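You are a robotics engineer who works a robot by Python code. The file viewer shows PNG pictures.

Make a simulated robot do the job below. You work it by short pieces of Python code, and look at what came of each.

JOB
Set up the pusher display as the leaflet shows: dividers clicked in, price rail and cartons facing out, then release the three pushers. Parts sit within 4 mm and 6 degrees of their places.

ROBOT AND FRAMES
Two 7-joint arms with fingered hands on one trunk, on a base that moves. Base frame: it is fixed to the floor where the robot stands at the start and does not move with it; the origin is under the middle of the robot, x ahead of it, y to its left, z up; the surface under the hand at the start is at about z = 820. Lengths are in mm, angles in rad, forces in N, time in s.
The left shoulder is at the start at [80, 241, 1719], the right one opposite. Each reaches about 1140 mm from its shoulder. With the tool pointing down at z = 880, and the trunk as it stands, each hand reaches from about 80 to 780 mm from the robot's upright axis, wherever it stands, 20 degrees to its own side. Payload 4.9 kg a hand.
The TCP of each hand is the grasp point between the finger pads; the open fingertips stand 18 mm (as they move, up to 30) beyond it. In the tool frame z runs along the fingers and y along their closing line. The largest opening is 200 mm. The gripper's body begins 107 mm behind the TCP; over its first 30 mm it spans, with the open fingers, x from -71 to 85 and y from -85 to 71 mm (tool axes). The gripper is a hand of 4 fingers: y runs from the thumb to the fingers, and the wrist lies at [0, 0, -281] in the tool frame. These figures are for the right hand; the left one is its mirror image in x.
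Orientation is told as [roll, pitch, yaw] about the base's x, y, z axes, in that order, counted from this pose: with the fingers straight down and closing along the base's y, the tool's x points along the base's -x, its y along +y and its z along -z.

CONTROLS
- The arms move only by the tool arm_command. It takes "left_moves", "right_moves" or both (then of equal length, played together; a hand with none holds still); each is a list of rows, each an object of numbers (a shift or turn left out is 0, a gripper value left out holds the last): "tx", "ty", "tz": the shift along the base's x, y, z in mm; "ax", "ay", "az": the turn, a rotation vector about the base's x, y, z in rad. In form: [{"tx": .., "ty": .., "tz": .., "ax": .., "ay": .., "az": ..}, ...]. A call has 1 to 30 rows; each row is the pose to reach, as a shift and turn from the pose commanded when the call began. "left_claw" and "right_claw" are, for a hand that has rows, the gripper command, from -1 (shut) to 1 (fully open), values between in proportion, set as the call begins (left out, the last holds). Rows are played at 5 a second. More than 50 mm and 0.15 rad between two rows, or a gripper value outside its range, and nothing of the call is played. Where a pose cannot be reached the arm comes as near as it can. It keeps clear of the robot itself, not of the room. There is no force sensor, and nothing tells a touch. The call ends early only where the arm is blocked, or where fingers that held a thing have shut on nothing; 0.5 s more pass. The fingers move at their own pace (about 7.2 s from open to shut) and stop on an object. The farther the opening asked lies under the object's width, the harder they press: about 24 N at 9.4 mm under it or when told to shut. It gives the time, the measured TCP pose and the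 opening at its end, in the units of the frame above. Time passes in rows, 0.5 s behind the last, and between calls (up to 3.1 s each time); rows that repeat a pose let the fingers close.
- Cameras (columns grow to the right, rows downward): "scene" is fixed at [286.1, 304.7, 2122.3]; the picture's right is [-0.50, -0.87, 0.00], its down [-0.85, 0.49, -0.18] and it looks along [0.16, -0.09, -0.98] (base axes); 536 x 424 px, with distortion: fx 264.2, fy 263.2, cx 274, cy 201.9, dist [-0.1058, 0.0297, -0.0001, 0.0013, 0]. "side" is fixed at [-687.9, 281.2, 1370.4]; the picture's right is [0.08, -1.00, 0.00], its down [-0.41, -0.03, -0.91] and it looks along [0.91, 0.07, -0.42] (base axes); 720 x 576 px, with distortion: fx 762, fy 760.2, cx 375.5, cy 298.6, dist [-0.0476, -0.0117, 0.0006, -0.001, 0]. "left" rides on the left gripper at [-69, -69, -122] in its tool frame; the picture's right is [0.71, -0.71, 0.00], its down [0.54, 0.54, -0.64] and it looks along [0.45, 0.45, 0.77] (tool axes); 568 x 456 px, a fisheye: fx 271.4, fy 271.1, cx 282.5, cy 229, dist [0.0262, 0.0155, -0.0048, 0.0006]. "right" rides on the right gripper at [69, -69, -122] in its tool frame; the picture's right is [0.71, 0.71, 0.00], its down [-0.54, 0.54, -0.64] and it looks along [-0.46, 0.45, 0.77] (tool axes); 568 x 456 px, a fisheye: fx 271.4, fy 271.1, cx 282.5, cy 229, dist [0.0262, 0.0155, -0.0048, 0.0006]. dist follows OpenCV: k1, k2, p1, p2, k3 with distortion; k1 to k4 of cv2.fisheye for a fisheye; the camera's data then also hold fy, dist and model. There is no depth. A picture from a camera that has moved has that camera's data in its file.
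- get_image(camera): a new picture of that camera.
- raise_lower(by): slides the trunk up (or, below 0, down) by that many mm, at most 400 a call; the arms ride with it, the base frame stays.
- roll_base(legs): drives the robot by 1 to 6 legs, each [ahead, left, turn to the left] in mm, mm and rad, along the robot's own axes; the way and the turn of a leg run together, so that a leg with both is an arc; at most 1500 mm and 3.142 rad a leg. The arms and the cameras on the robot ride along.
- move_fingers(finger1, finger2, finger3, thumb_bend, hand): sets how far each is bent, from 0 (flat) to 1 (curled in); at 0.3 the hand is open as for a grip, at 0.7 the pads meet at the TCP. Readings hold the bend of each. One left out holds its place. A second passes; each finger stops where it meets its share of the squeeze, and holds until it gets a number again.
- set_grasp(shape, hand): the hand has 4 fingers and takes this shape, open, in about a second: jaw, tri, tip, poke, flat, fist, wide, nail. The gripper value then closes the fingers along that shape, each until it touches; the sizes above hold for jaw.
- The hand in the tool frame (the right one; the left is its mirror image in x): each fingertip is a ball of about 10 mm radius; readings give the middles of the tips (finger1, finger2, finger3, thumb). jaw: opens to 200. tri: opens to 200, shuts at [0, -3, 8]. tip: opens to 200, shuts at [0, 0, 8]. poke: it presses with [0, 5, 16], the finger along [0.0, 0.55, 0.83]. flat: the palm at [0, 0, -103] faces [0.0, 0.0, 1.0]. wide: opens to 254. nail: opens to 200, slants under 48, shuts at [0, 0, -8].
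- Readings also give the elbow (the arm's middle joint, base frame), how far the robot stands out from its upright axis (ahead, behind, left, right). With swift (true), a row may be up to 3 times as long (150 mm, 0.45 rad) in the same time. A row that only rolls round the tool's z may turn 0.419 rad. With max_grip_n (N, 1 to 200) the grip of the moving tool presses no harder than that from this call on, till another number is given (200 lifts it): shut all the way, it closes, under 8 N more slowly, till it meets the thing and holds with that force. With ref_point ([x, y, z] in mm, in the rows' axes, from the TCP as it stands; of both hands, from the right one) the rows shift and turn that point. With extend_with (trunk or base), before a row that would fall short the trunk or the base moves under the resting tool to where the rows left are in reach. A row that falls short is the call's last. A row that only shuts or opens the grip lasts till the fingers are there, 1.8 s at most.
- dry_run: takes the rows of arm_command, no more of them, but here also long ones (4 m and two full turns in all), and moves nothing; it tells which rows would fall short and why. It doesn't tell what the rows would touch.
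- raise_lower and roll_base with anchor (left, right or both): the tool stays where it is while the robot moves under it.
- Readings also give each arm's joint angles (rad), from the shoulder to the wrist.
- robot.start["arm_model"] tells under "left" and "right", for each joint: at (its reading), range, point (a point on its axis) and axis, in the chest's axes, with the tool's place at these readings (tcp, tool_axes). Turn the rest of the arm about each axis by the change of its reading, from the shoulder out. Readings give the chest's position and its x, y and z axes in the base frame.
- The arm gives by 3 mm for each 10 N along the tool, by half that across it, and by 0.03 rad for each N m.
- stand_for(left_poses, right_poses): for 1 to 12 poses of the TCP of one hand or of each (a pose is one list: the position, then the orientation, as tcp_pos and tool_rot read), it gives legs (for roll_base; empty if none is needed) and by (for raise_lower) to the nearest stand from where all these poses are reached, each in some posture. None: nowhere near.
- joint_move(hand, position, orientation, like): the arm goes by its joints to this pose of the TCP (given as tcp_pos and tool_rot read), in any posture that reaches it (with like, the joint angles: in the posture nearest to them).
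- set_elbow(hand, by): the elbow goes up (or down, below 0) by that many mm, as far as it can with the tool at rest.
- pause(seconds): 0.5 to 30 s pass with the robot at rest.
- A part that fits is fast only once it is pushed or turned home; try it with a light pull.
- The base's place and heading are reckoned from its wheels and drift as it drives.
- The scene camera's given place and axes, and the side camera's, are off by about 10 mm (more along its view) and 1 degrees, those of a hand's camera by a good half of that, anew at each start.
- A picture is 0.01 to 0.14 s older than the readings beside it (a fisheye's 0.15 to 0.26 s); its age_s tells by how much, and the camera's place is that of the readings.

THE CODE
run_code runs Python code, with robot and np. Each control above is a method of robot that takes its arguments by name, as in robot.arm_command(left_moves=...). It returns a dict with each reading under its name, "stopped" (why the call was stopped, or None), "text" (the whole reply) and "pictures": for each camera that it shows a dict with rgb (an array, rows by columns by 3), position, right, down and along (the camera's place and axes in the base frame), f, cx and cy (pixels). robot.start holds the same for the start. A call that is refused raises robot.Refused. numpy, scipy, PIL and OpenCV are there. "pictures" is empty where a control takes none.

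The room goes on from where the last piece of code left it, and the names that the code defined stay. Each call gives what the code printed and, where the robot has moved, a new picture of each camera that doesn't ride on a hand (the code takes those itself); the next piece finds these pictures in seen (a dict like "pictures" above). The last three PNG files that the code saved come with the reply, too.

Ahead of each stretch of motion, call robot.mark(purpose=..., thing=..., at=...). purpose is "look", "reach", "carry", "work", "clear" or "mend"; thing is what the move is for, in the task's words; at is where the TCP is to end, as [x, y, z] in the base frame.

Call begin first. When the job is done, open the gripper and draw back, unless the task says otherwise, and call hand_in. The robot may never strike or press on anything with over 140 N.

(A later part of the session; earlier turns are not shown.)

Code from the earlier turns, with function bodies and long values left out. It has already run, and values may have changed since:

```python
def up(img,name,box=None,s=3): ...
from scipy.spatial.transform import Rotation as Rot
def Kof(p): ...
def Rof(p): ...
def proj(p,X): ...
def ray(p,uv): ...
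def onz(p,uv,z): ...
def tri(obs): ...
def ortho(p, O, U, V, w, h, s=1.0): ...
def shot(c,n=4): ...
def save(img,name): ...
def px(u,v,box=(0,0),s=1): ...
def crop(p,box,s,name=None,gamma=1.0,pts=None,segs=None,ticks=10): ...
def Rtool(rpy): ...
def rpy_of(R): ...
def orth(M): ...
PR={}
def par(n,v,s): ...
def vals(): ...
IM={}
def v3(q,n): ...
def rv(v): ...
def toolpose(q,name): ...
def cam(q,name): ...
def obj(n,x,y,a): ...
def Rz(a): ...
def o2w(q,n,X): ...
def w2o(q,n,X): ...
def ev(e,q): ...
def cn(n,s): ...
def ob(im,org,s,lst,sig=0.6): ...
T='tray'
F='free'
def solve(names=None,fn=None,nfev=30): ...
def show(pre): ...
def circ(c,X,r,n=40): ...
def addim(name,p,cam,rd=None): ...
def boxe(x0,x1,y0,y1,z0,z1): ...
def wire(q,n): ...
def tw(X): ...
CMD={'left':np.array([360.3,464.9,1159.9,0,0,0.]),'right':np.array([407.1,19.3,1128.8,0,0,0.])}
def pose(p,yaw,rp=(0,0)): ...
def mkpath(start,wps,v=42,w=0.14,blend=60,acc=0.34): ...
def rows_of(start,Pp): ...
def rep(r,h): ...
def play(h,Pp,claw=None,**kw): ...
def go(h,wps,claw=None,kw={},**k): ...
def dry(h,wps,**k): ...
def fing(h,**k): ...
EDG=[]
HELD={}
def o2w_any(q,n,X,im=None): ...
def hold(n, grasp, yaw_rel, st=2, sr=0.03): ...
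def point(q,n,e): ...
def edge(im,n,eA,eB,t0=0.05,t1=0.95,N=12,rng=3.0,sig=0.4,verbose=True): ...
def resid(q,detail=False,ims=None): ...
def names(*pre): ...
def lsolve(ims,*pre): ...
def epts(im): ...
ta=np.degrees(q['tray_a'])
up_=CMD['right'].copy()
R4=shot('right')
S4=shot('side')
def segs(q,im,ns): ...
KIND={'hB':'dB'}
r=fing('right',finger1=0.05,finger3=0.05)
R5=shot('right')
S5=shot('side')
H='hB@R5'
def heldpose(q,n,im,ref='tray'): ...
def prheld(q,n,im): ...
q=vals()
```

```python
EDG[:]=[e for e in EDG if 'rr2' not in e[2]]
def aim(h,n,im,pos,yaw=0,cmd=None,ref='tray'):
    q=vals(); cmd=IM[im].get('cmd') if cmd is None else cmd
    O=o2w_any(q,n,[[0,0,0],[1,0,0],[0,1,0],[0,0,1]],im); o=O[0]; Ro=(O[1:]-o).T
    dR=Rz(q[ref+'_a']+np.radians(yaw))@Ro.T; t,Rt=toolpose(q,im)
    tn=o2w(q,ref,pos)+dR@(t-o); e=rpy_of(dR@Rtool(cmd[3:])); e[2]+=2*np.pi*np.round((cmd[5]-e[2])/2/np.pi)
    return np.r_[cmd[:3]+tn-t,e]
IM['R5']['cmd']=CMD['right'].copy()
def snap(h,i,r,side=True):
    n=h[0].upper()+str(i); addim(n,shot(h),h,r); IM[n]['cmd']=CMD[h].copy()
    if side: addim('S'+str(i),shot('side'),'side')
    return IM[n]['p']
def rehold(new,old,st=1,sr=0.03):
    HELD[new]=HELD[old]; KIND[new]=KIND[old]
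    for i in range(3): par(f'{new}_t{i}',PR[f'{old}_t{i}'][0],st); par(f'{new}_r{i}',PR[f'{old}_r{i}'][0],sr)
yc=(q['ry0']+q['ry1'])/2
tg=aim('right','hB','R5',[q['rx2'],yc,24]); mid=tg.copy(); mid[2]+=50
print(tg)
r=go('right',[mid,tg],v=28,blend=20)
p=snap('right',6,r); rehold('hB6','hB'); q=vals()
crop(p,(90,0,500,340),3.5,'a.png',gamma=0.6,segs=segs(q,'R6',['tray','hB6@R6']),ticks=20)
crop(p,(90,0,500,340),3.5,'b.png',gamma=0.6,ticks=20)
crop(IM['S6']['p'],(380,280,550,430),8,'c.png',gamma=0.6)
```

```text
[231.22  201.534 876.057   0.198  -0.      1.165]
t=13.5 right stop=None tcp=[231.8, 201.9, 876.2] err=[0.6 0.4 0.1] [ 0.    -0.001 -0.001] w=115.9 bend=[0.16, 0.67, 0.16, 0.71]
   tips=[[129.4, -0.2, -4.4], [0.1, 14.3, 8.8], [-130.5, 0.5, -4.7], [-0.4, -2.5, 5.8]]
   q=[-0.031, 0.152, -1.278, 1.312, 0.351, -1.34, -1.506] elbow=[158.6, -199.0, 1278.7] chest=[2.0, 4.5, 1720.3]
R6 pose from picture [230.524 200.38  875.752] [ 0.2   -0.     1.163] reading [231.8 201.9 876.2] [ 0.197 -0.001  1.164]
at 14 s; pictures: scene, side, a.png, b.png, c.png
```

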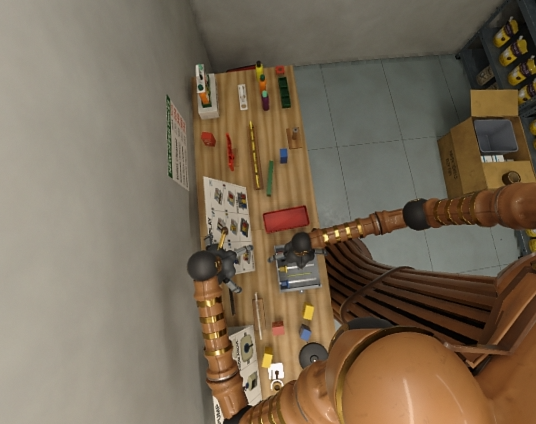

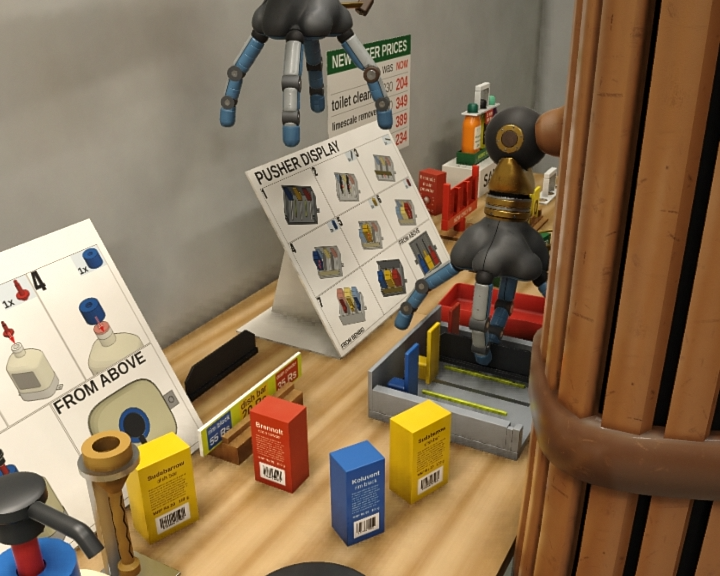

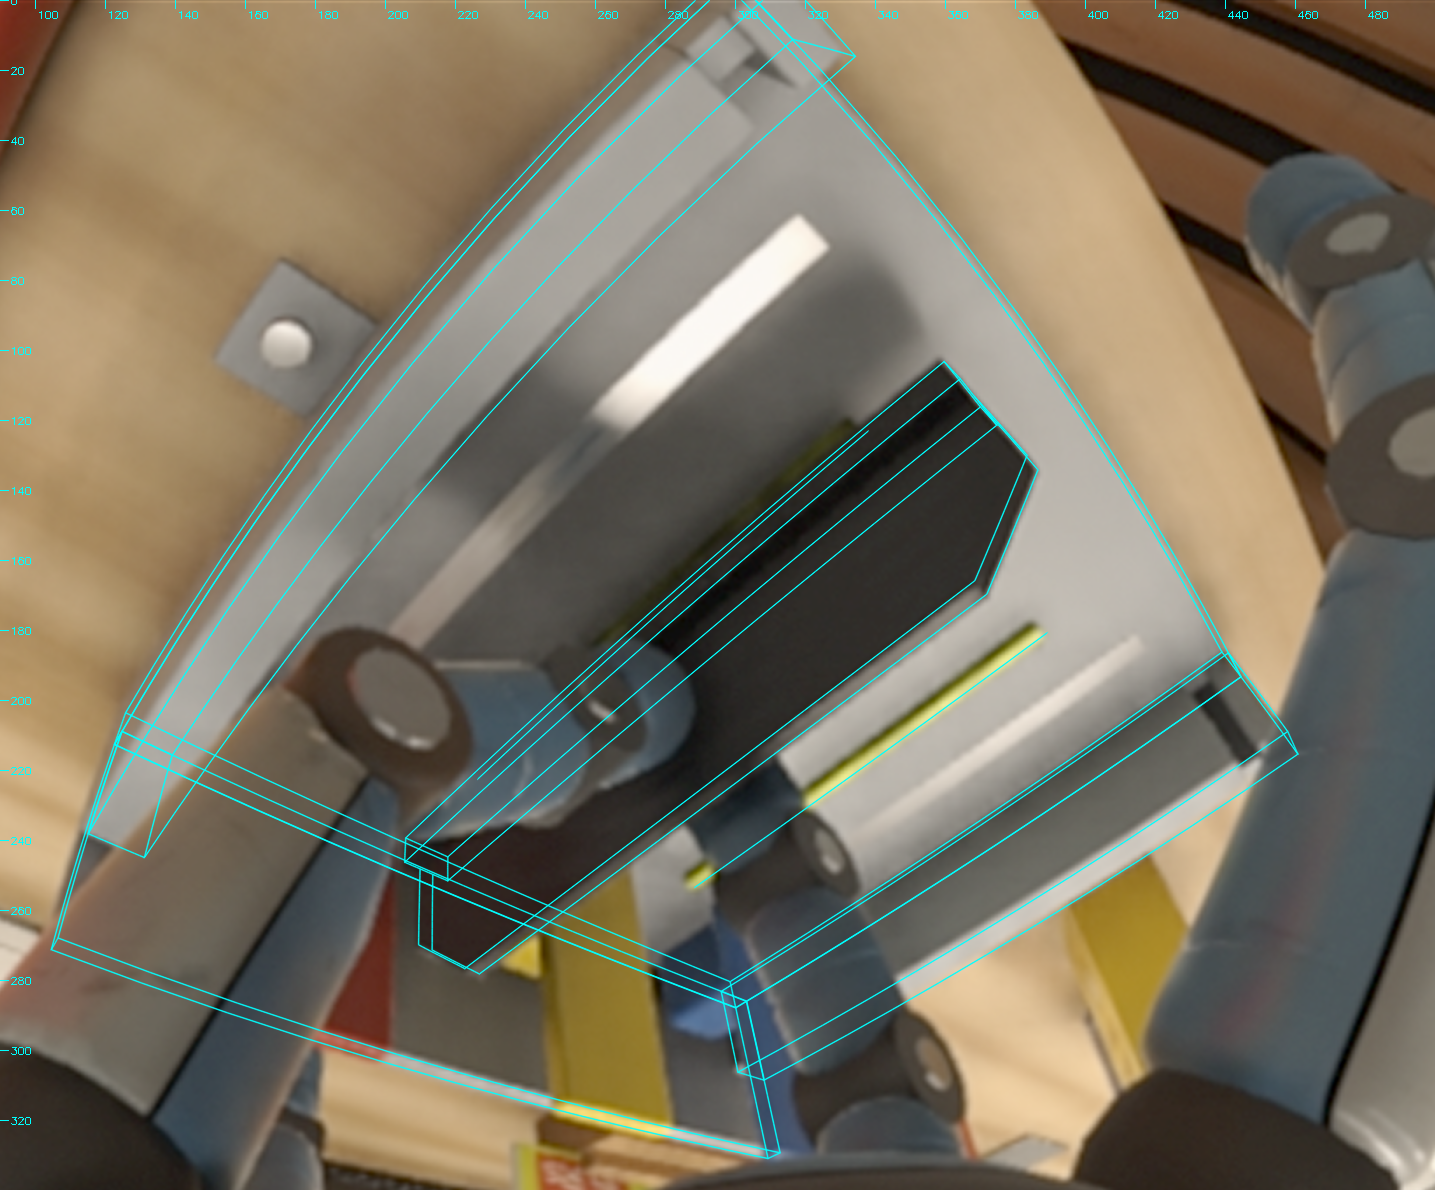

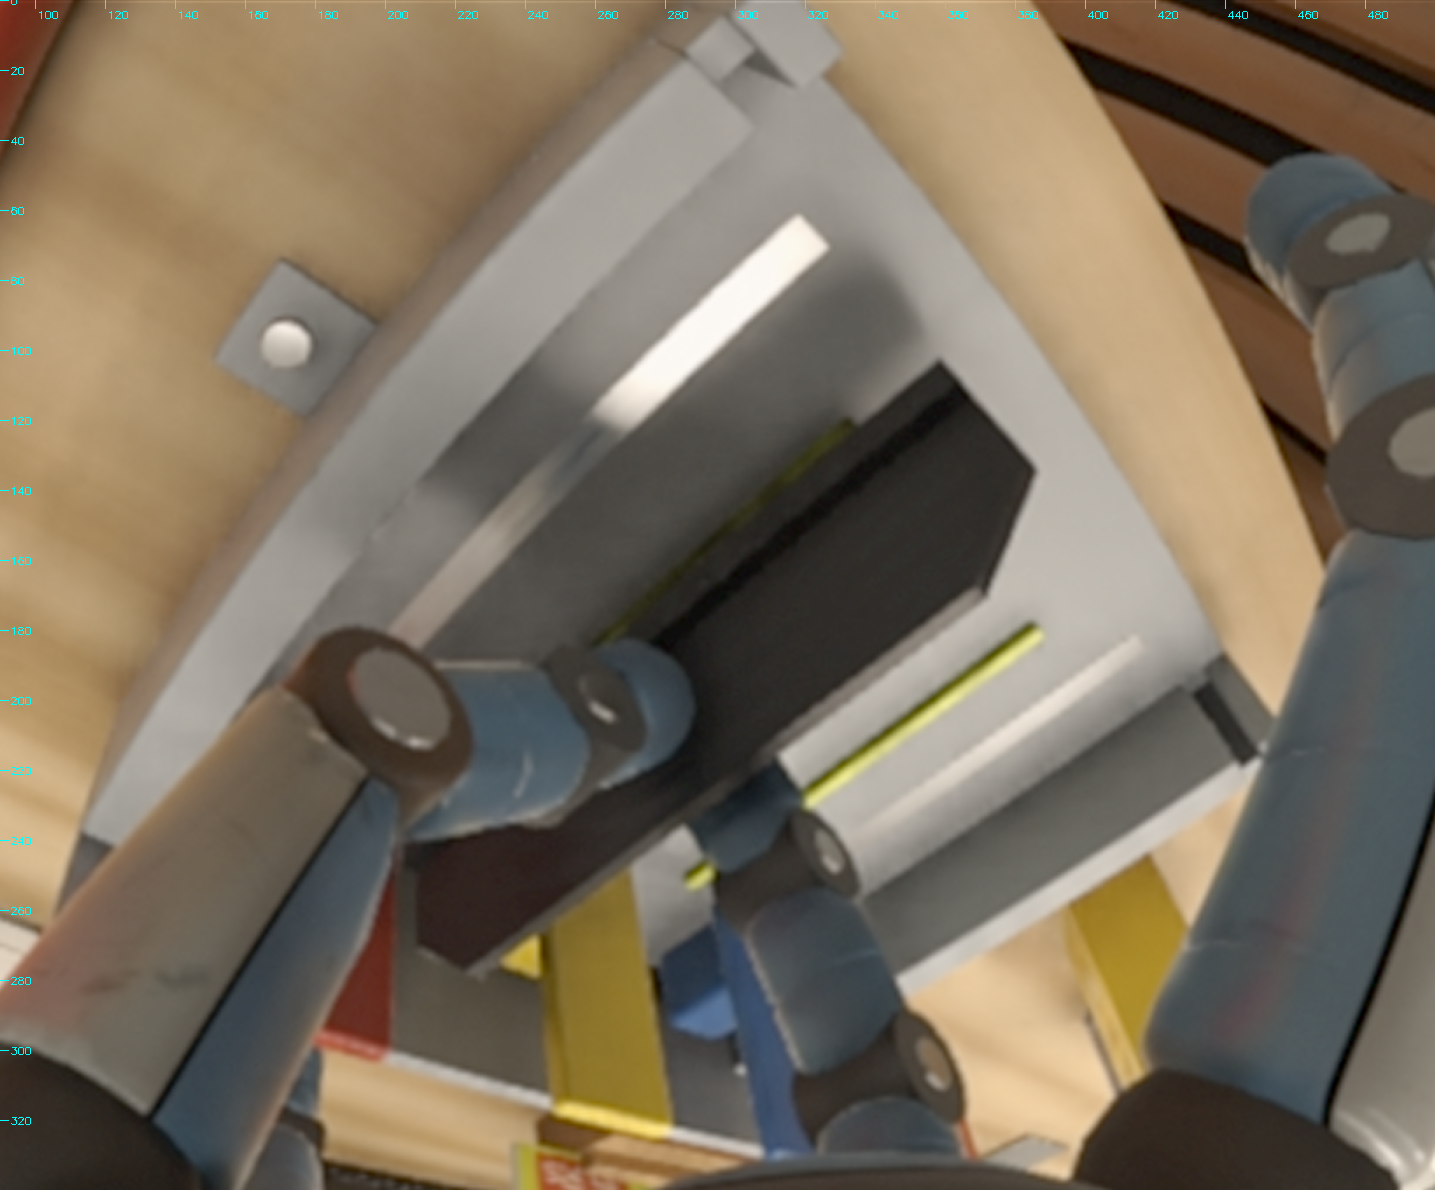

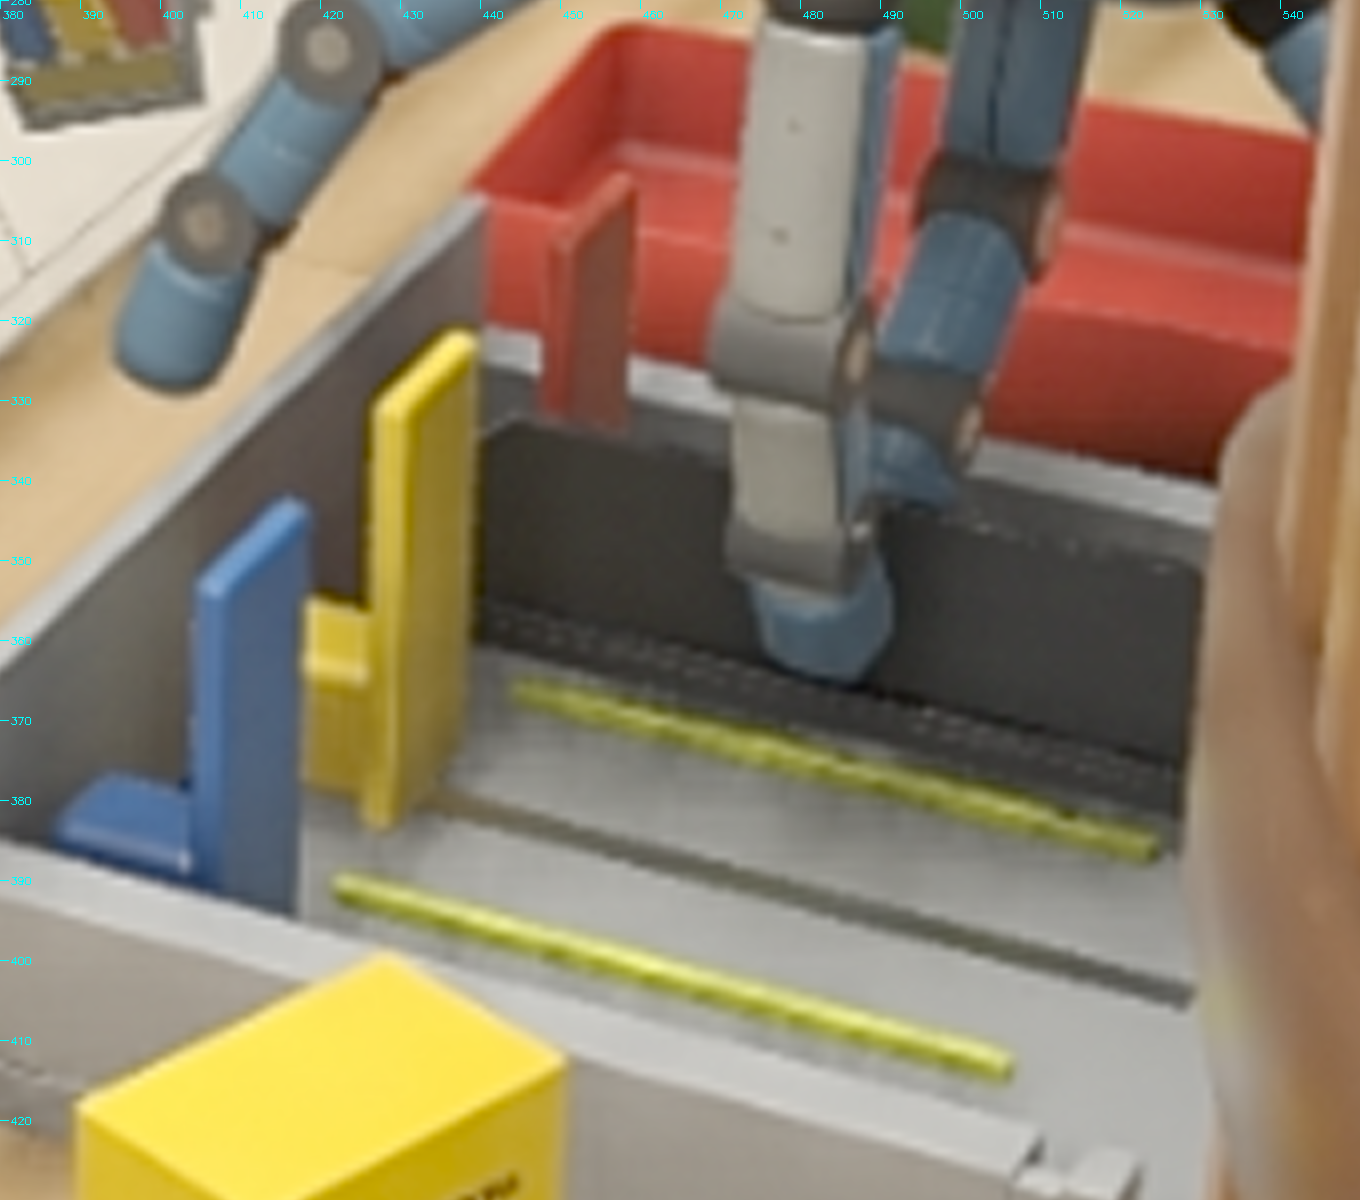

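```python
for n in PR:
    if n[0] in 'LR' and n[1].isdigit() and '_t' in n: PR[n][2]=0.9
H='hB6@R6'
ob('R6',(90,0),3.5,[(F,'scrR',286,343),(T,'W-ts,-D,hs',846,50),(T,'W-ts,sy0,hs',798,89),(T,'W-ts,sy1,hs',756,127),(T,'W,sy1,hs',684,54),(T,'W,sy0,hs',729,12),(T,'rx2,ry0,rz',852,423),(T,'rx1,ry0,rz',1040,628),(T,'rx1,ry1,rz',686,883),(T,'W,D-tb,hs',81,830),(T,'-W+ts,-D,hb',1226,652),(H,'df,-dl,0',941,358),(H,'-dt,-dl,de',1039,470),(H,'-dt,-dl+dc2,dh',989,598),(H,'dt,dl,de',416,941),(H,'dt,dl-dc,dh',464,971),(T,'pyx-pw,pyy,pyh',671,1132),(T,'pyx+pw,pyy,pyh',552,1108),(T,'prx-pw,pry,prh',388,1054)])
lsolve(['R6'],'R6_','hB6_')
edge('R6',H,'df,-dl,0','df,dl,0',0.02,0.11,N=4); edge('R6',H,'-dt,-dl,dh','-dt,dl,dh',0.15,0.44,rng=2); edge('R6',H,'-dt,-dl,dh','-dt,dl,dh',0.6,0.8,N=5,rng=2)
edge('R6',T,'rx1+rr,ry0,rz-rr2','rx1+rr,ry1,rz-rr2',rng=2,sig=1)
EDG.pop()
edge('R6',T,'-W,-D,hb','W,-D,hb',0.1,0.85); edge('R6',T,'-W+ts,-D,hs','-W+ts,D,hs',0.1,0.65);edge('R6',T,'-W+ts,-D,hb','-W+ts,D,hb',0.1,0.7)
edge('S6',H,'-df,-dl,0','-df,dl,0',0.55,0.88,rng=2,N=6)
print(solve()); resid(vals(),True); show(['right_','hB6_','R5_','R6_','z0','tray_','dl','dh','df','dt','de','dfh','W','D','hb','hs','hB','ts','tb','rx1','rx2','ry0','ry1','rz','rr','sy0','sy1','sx','rl'])
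q=vals(); prheld(q,'hB6','R6')
```

```text
R6 rms 0.8 [('tray', 'W-ts,-D,hs', array([-1.2,  0.2])), ('tray', 'rx2,ry0,rz', array([2. , 0.7])), ('tray', 'pyx+pw,pyy,pyh', array([ 2.8, -0. ])), ('tray', 'prx-pw,pry,prh', array([-1.2,  1.2]))]
R6_t0=-1.5±0.1; R6_r0=0.04°±0.11; R6_t1=-0.1±0.1; R6_r1=0.02°±0.09; R6_t2=1.2±0.2; R6_r2=0.01°±0.06; hB6_t0=0.2±0.2; hB6_r0=13.59°±0.86; hB6_t1=6.6±0.3; hB6_r1=0.57°±0.40; hB6_t2=-1.2±0.5; hB6_r2=0.07°±0.34
R6 hB6@R6 df,-dl,0 | df,dl,0 4 [0.4 0.5 0.3 0.4]
R6 hB6@R6 -dt,-dl,dh | -dt,dl,dh 12 [ 0.   0.   0.   0.  -0.2 -0.1 -0.1 -0.1 -0.1  0.2 -0.6 -0.6]
R6 hB6@R6 -dt,-dl,dh | -dt,dl,dh 4 [-0.5 -0.4 -0.6 -0.5]
R6 tray rx1+rr,ry0,rz-rr2 | rx1+rr,ry1,rz-rr2 9 [-1.1 -1.1 -1.  -1.  -1.  -0.9 -0.9 -1.1 -0.6]
R6 tray -W,-D,hb | W,-D,hb 12 [ 1.2 -0.  -0.1 -0.  -0.  -0.   0.1  0.1  0.1  0.2  0.4  0.5]
R6 tray -W+ts,-D,hs | -W+ts,D,hs 12 [-0.6 -0.6 -0.6 -0.6 -0.5 -0.4 -0.4 -0.4 -0.3 -0.3 -0.3 -0.4]
R6 tray -W+ts,-D,hb | -W+ts,D,hb 11 [-0.5 -0.5 -0.5 -0.5 -0.5 -0.5 -0.4 -0.4 -0.4 -0.4 -0.6]
S6 hB6@R6 -df,-dl,0 | -df,dl,0 4 [-1.2 -1.5 -1.4 -1.3]
94.50619230300389
C0 rms 0.32 []
L0 rms 0.33 []
R0 rms 0.35 []
R1 rms 0.36 []
R1 edges rms 0.2 []
R2 rms 0.34 []
R2 edges rms 0.17 []
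R5 rms 0.29 []
R5 edges rms 0.17 []
R6 rms 0.54 [('tray', 'rx2,ry0,rz', array([1.7, 0.7])), ('tray', 'pyx-pw,pyy,pyh', array([-1.4,  0.6]))]
R6 edges rms 0.21 []
S0 rms 0.32 []
S4 rms 0.11 []
S5 rms 0.26 []
S5 edges rms 0.22 []
S6 edges rms 0.35 []
right_t0=3.5±0.3; right_r0=0.35°±0.09; right_t1=6.0±0.4; right_r1=-0.30°±0.10; right_t2=-5.1±0.5; right_r2=-0.45°±0.07; z0=819.2±0.7; tray_x=194.0±0.6; tray_y=222.6±0.5; tray_a=-23.15°±0.09; W=109.8±0.3; D=99.5±0.3; hb=11.4±0.4; hs=42.3±0.3; hB=68.7±0.4; tb=5.1±0.4; ts=13.5±0.2; rx1=-41.2±0.5; rx2=33.9±0.2; ry0=-62.8±0.3; ry1=55.4±0.4; rz=14.1±0.4; rl=102.8±0.5; dl=77.7±0.2; dh=43.9±0.4; de=28.7±0.4; df=6.0±0.3; dfh=7.5±0.6; dt=1.9±0.2; R5_t0=0.3±0.5; R5_r0=-0.03°±0.10; R5_t1=0.1±0.5; R5_r1=0.02°±0.09; R5_t2=-0.3±0.5; R5_r2=-0.01°±0.08; sy0=-91.8±0.3; sy1=-84.4±0.3; sx=103.9±0.6; rr=1.7±0.2; R6_t0=-1.2±0.5; R6_r0=0.02°±0.10; R6_t1=0.1±0.5; R6_r1=0.01°±0.09; R6_t2=0.4±0.5; R6_r2=0.03°±0.08; hB6_t0=-0.0±0.3; hB6_r0=13.68°±0.69; hB6_t1=6.9±0.4; hB6_r1=0.69°±0.42; hB6_t2=-0.6±0.6; hB6_r2=-0.21°±0.37
hB6 in tray [35.02 -5.06 25.04] [-0.62 -2.29  0.03]
at 14 s; pictures: none, as the robot has not moved
```

```python
yc=(q['ry0']+q['ry1'])/2
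a=aim('right','hB6','R6',[q['rx2'],yc,20.5]); b=a.copy(); b[2]-=14
robot.mark(purpose='work',thing='divider',at=list(b[:3]))
Pp=np.array([(CMD['right']+a)/2,a,a+(b-a)*0.15,a+(b-a)*0.4,a+(b-a)*0.65,a+(b-a)*0.85,b])
r=play('right',Pp)
p=snap('right',7,r); rehold('hB7','hB6',2,0.1); q=vals()
crop(p,(90,0,500,340),3.5,'a.png',gamma=0.6,segs=segs(q,'R7',['tray','hB7@R7']),ticks=20)
crop(p,(90,0,500,340),3.5,'b.png',gamma=0.6,ticks=20)
crop(IM['S7']['p'],(380,280,550,430),8,'c.png',gamma=0.6)
```

```text
t=15.4 right stop=None tcp=[231.0, 201.9, 860.9] err=[-0.8 -0.5  3.7] [ 0.003  0.006 -0.   ] w=119.1 bend=[0.14, 0.68, 0.14, 0.72]
   tips=[[132.8, 0.3, -6.4], [1.6, 15.7, 8.4], [-133.9, 0.2, -7.5], [-0.2, -4.5, 4.3]]
   q=[-0.056, 0.173, -1.26, 1.248, 0.422, -1.278, -1.538] elbow=[163.4, -196.5, 1280.8] chest=[3.3, 2.4, 1719.7]
R7 pose from picture [230.257 202.161 859.119] [ 0.245 -0.011  1.162] reading [231.  201.9 860.9] [ 0.244 -0.011  1.164]
at 15 s; pictures: scene, side, a.png, b.png, c.png
```

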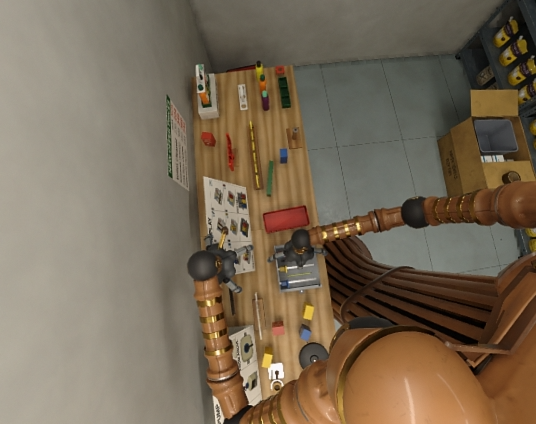

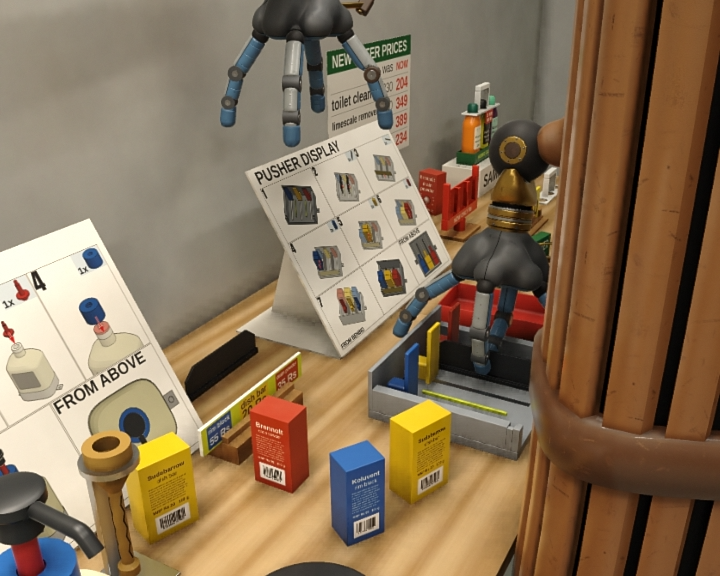

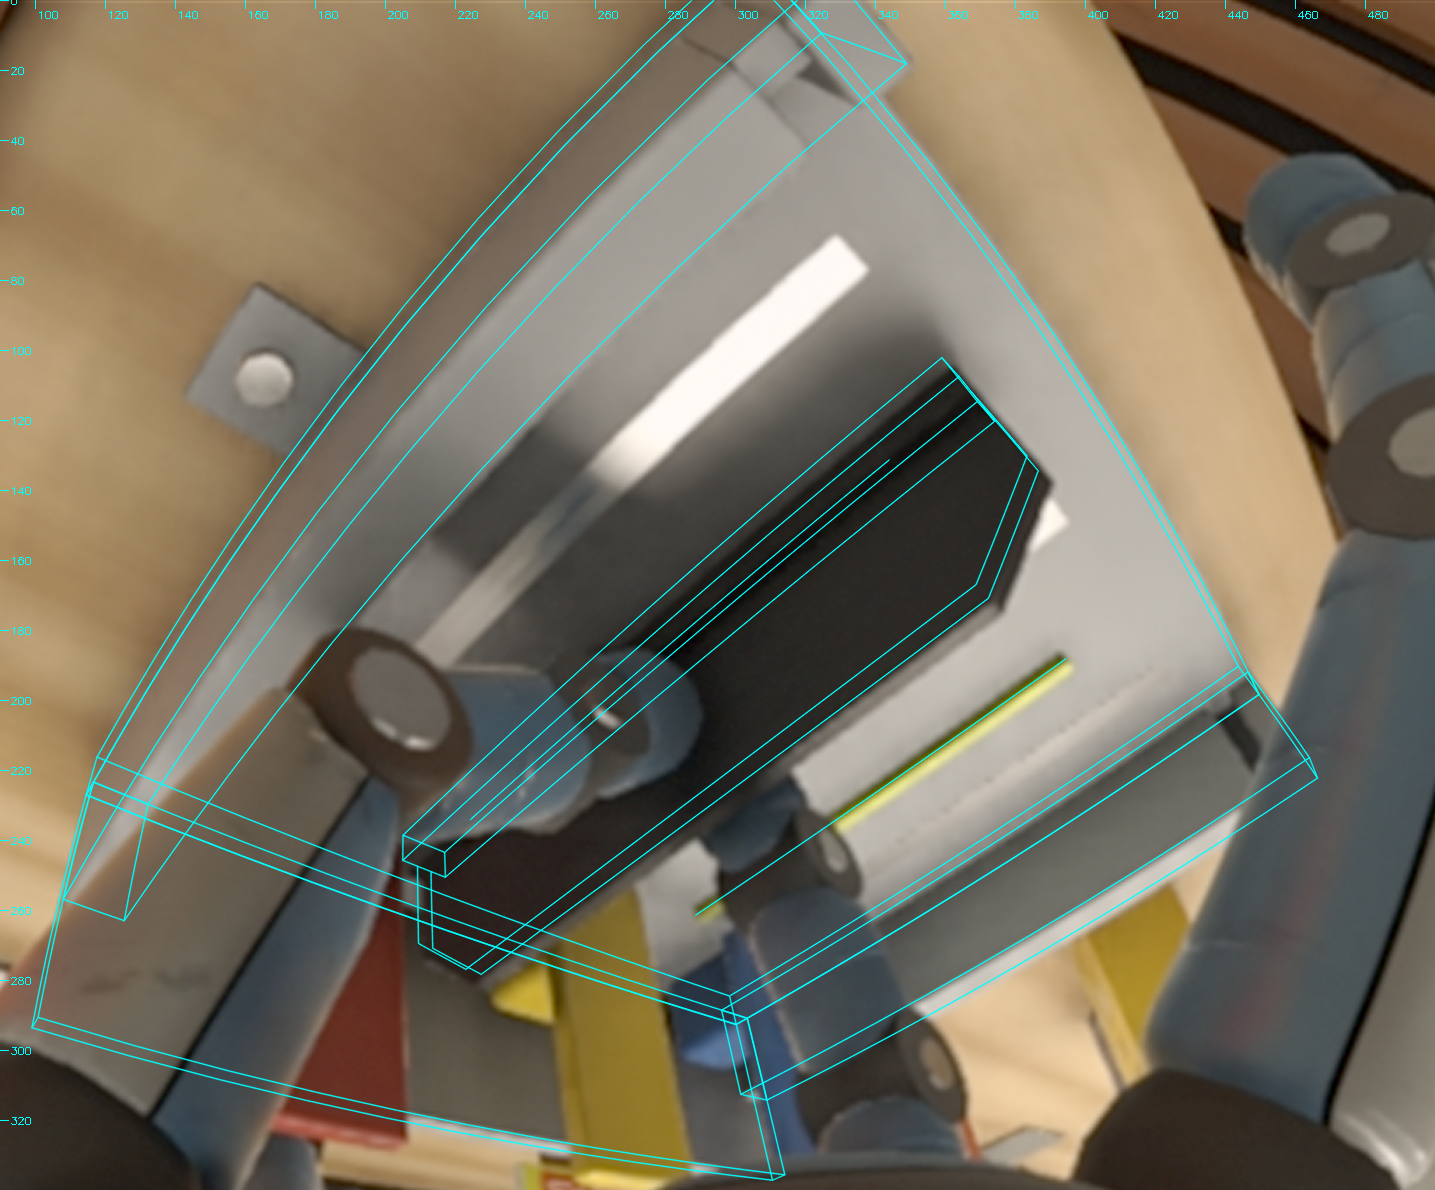

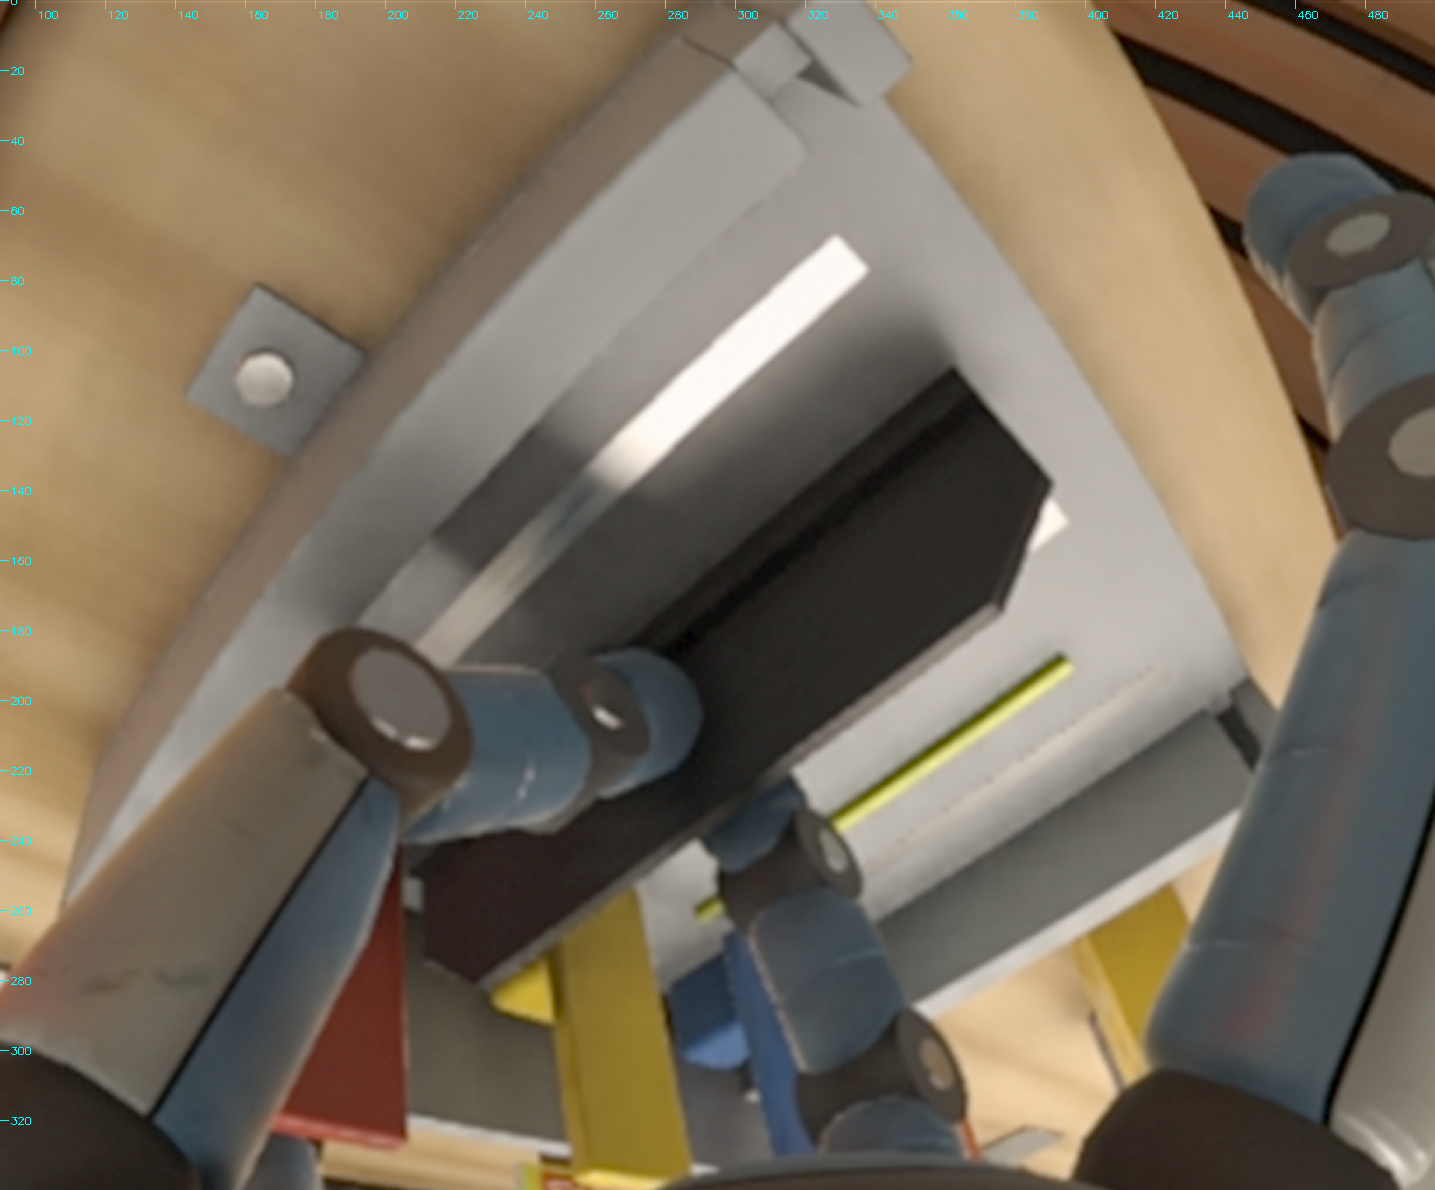

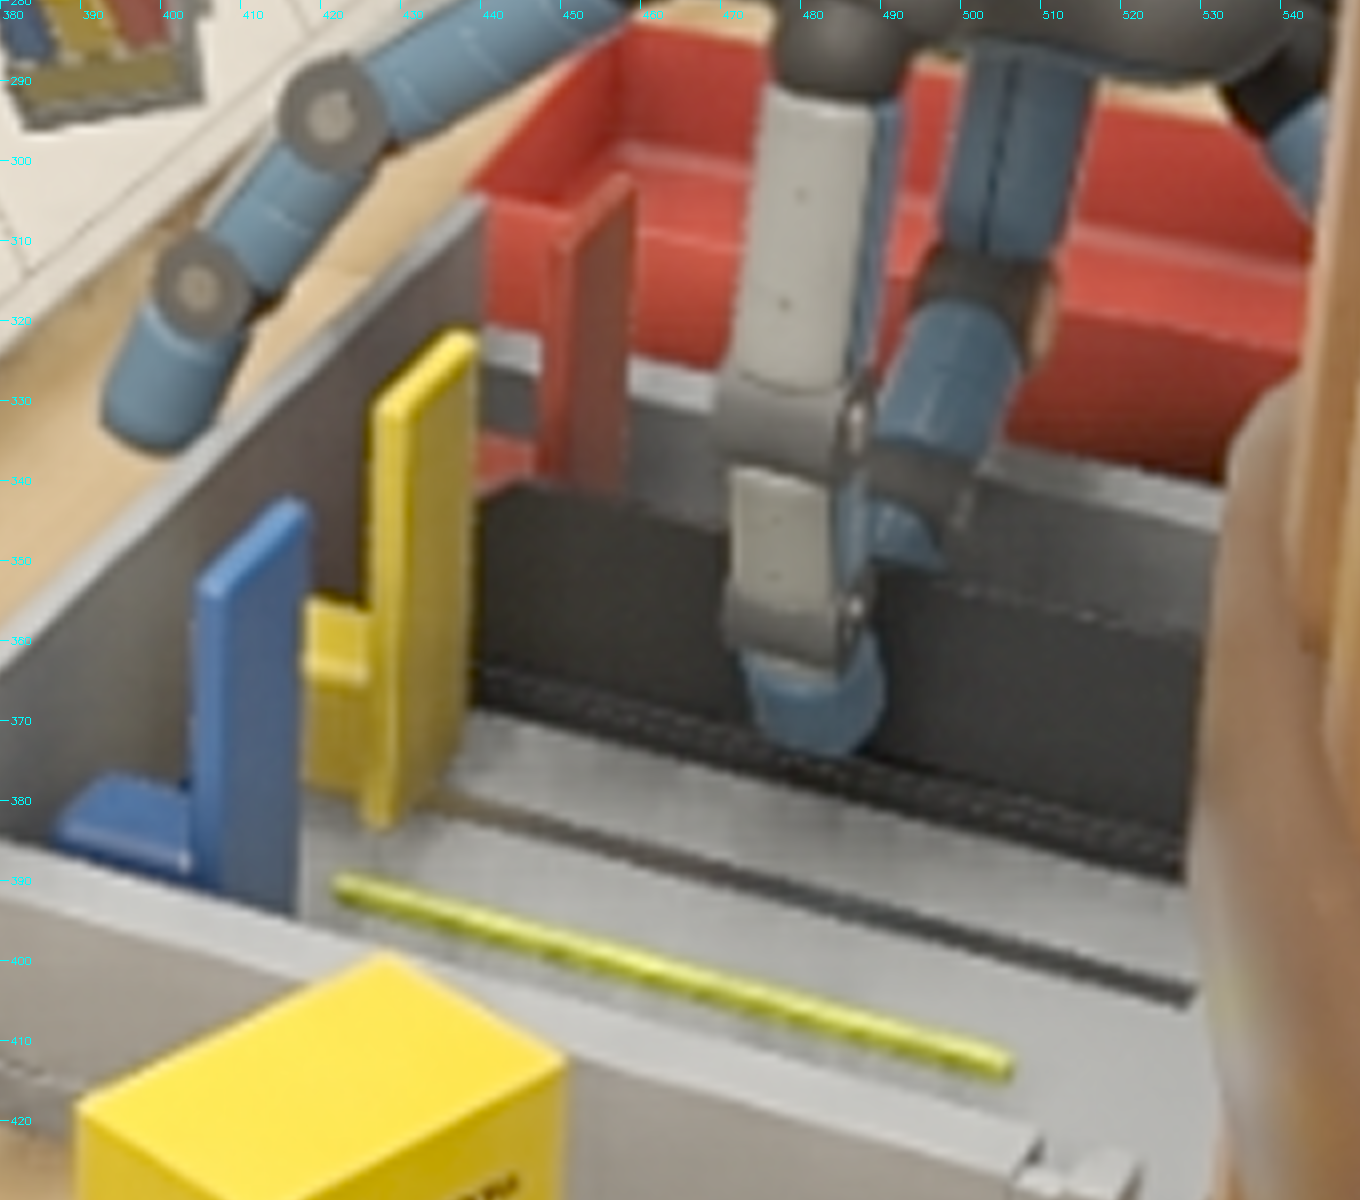

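```python
H='hB7@R7'
ob('R7',(90,0),3.5,[(F,'scrR',265,379),(T,'W-ts,-D,hs',914,62),(T,'W-ts,sy0,hs',863,107),(T,'W-ts,sy1,hs',810,152),(T,'W,sy1,hs',732,67),(T,'W,sy0,hs',786,17),(T,'rx1,ry0,rz',1069,660),(T,'rx1,ry1,rz',696,914),(T,'-W+ts,-D,hb',1251,677),(H,'df,-dl,0',954,366),(H,'-dt,-dl,de',1056,483),(H,'-dt,-dl+dc2,dh',1004,613),(H,'dt,dl,de',423,956),(H,'dt,dl-dc,dh',474,984)])
lsolve(['R7'],'R7_','hB7_')
edge('R7',H,'df,-dl,0','df,dl,0',0.02,0.3,N=6); edge('R7',H,'-dt,-dl,dh','-dt,dl,dh',0.15,0.42,rng=2); edge('R7',H,'-dt,-dl,dh','-dt,dl,dh',0.6,0.8,N=5,rng=2)
edge('R7',T,'-W,-D,hb','W,-D,hb',0.15,0.85); edge('R7',T,'-W+ts,-D,hs','-W+ts,D,hs',0.1,0.65);edge('R7',T,'-W+ts,-D,hb','-W+ts,D,hb',0.1,0.7)
edge('S7',H,'-df,-dl,0','-df,dl,0',0.12,0.88,rng=2.5,sig=0.25); ob('S7',(380,280),8,[(H,'dt,dl-dc,dh',530,476)])
lsolve(['R7','S7'],'R7_','hB7_'); q=vals(); prheld(q,'hB7','R7'); print(toolpose(q,'R7')[0]-CMD['right'][:3],toolpose(q,'R6')[0]-IM['R6']['cmd'][:3])
```

```text
R7 rms 0.43 []
R7_t0=0.6±0.2; R7_r0=0.04°±0.11; R7_t1=0.2±0.1; R7_r1=-0.04°±0.09; R7_t2=-0.5±0.3; R7_r2=0.05°±0.07; hB7_t0=0.7±0.2; hB7_r0=14.59°±1.05; hB7_t1=8.9±0.4; hB7_r1=0.51°±0.45; hB7_t2=-3.5±0.6; hB7_r2=-0.04°±0.41
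R7 hB7@R7 df,-dl,0 | df,dl,0 6 [0.6 0.6 0.5 0.5 0.6 0.6]
R7 hB7@R7 -dt,-dl,dh | -dt,dl,dh 12 [ 0.1  0.1  0.   0.   0.   0.1  0.   0.1  0.2  0.1 -0.4 -0.4]
R7 hB7@R7 -dt,-dl,dh | -dt,dl,dh 3 [-0.1  0.2  0.2]
R7 tray -W,-D,hb | W,-D,hb 12 [-0.6 -0.1 -0.2 -0.4 -0.4 -0.6 -0.6 -0.5 -0.5 -0.5 -0.4 -0.3]
R7 tray -W+ts,-D,hs | -W+ts,D,hs 12 [-1.7 -0.1 -0.1 -0.1 -0.1 -0.1 -0.1 -0.2 -0.2 -0.1 -0.2  0.1]
R7 tray -W+ts,-D,hb | -W+ts,D,hb 11 [-0.  -0.  -0.  -0.  -0.1 -0.1 -0.1 -0.1 -0.2 -0.2 -0.2]
S7 hB7@R7 -df,-dl,0 | -df,dl,0 12 [ 0.3  0.2  0.3  0.1  0.2  0.2  0.   0.   0.  -0.1 -0.1 -0.2]
R7 rms 0.45 []
R7 edges rms 0.28 []
S7 rms 1.03 [('hB7@R7', 'dt,dl-dc,dh', array([-1.5, -0.2]))]
S7 edges rms 0.1 []
R7_t0=0.5±0.2; R7_r0=0.00°±0.10; R7_t1=0.1±0.1; R7_r1=-0.05°±0.08; R7_t2=-0.6±0.2; R7_r2=0.08°±0.07; hB7_t0=0.8±0.2; hB7_r0=15.02°±0.52; hB7_t1=8.8±0.2; hB7_r1=0.61°±0.23; hB7_t2=-3.6±0.3; hB7_r2=-0.08°±0.23
hB7 in tray [34.04 -4.17 11.61] [ 0.05 -1.06 -0.08]
[-0.644 -0.277  2.136] [-1.292 -0.322  0.337]
at 15 s; pictures: none, as the robot has not moved
```

```python
b=CMD['right'].copy(); c_=b.copy(); c_[2]+=8.5
r=play('right',np.array([(b+c_)/2,c_]))
p=snap('right',8,r); rehold('hB8','hB7',3,0.1); PR['hB8_t2'][0]=0; PR['hB8_t1'][0]=7; q=vals()
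crop(p,(90,0,500,340),3.5,'b.png',gamma=0.6,ticks=20)
save(np.vstack([crop(IM[s]['p'],(420,320,550,400),8,gamma=0.6) for s in('S7','S8')]),'c.png')
```

```text
t=16.2 right stop=None tcp=[228.7, 203.9, 865.0] err=[-3.1  1.5 -0.7] [ 0.001  0.004 -0.001] w=125.9 bend=[0.03, 0.68, 0.03, 0.7]
   tips=[[139.6, 0.5, -10.5], [-0.3, 14.0, 8.6], [-139.9, -0.8, -10.0], [-0.1, -5.7, 6.7]]
   q=[-0.038, 0.161, -1.262, 1.271, 0.405, -1.297, -1.543] elbow=[160.6, -199.3, 1280.8] chest=[3.5, 4.7, 1719.5]
R8 pose from picture [229.891 202.92  864.432] [ 0.241 -0.008  1.163] reading [228.7 203.9 865. ] [ 0.242 -0.01   1.163]
at 16 s; pictures: scene, side, b.png, c.png
```

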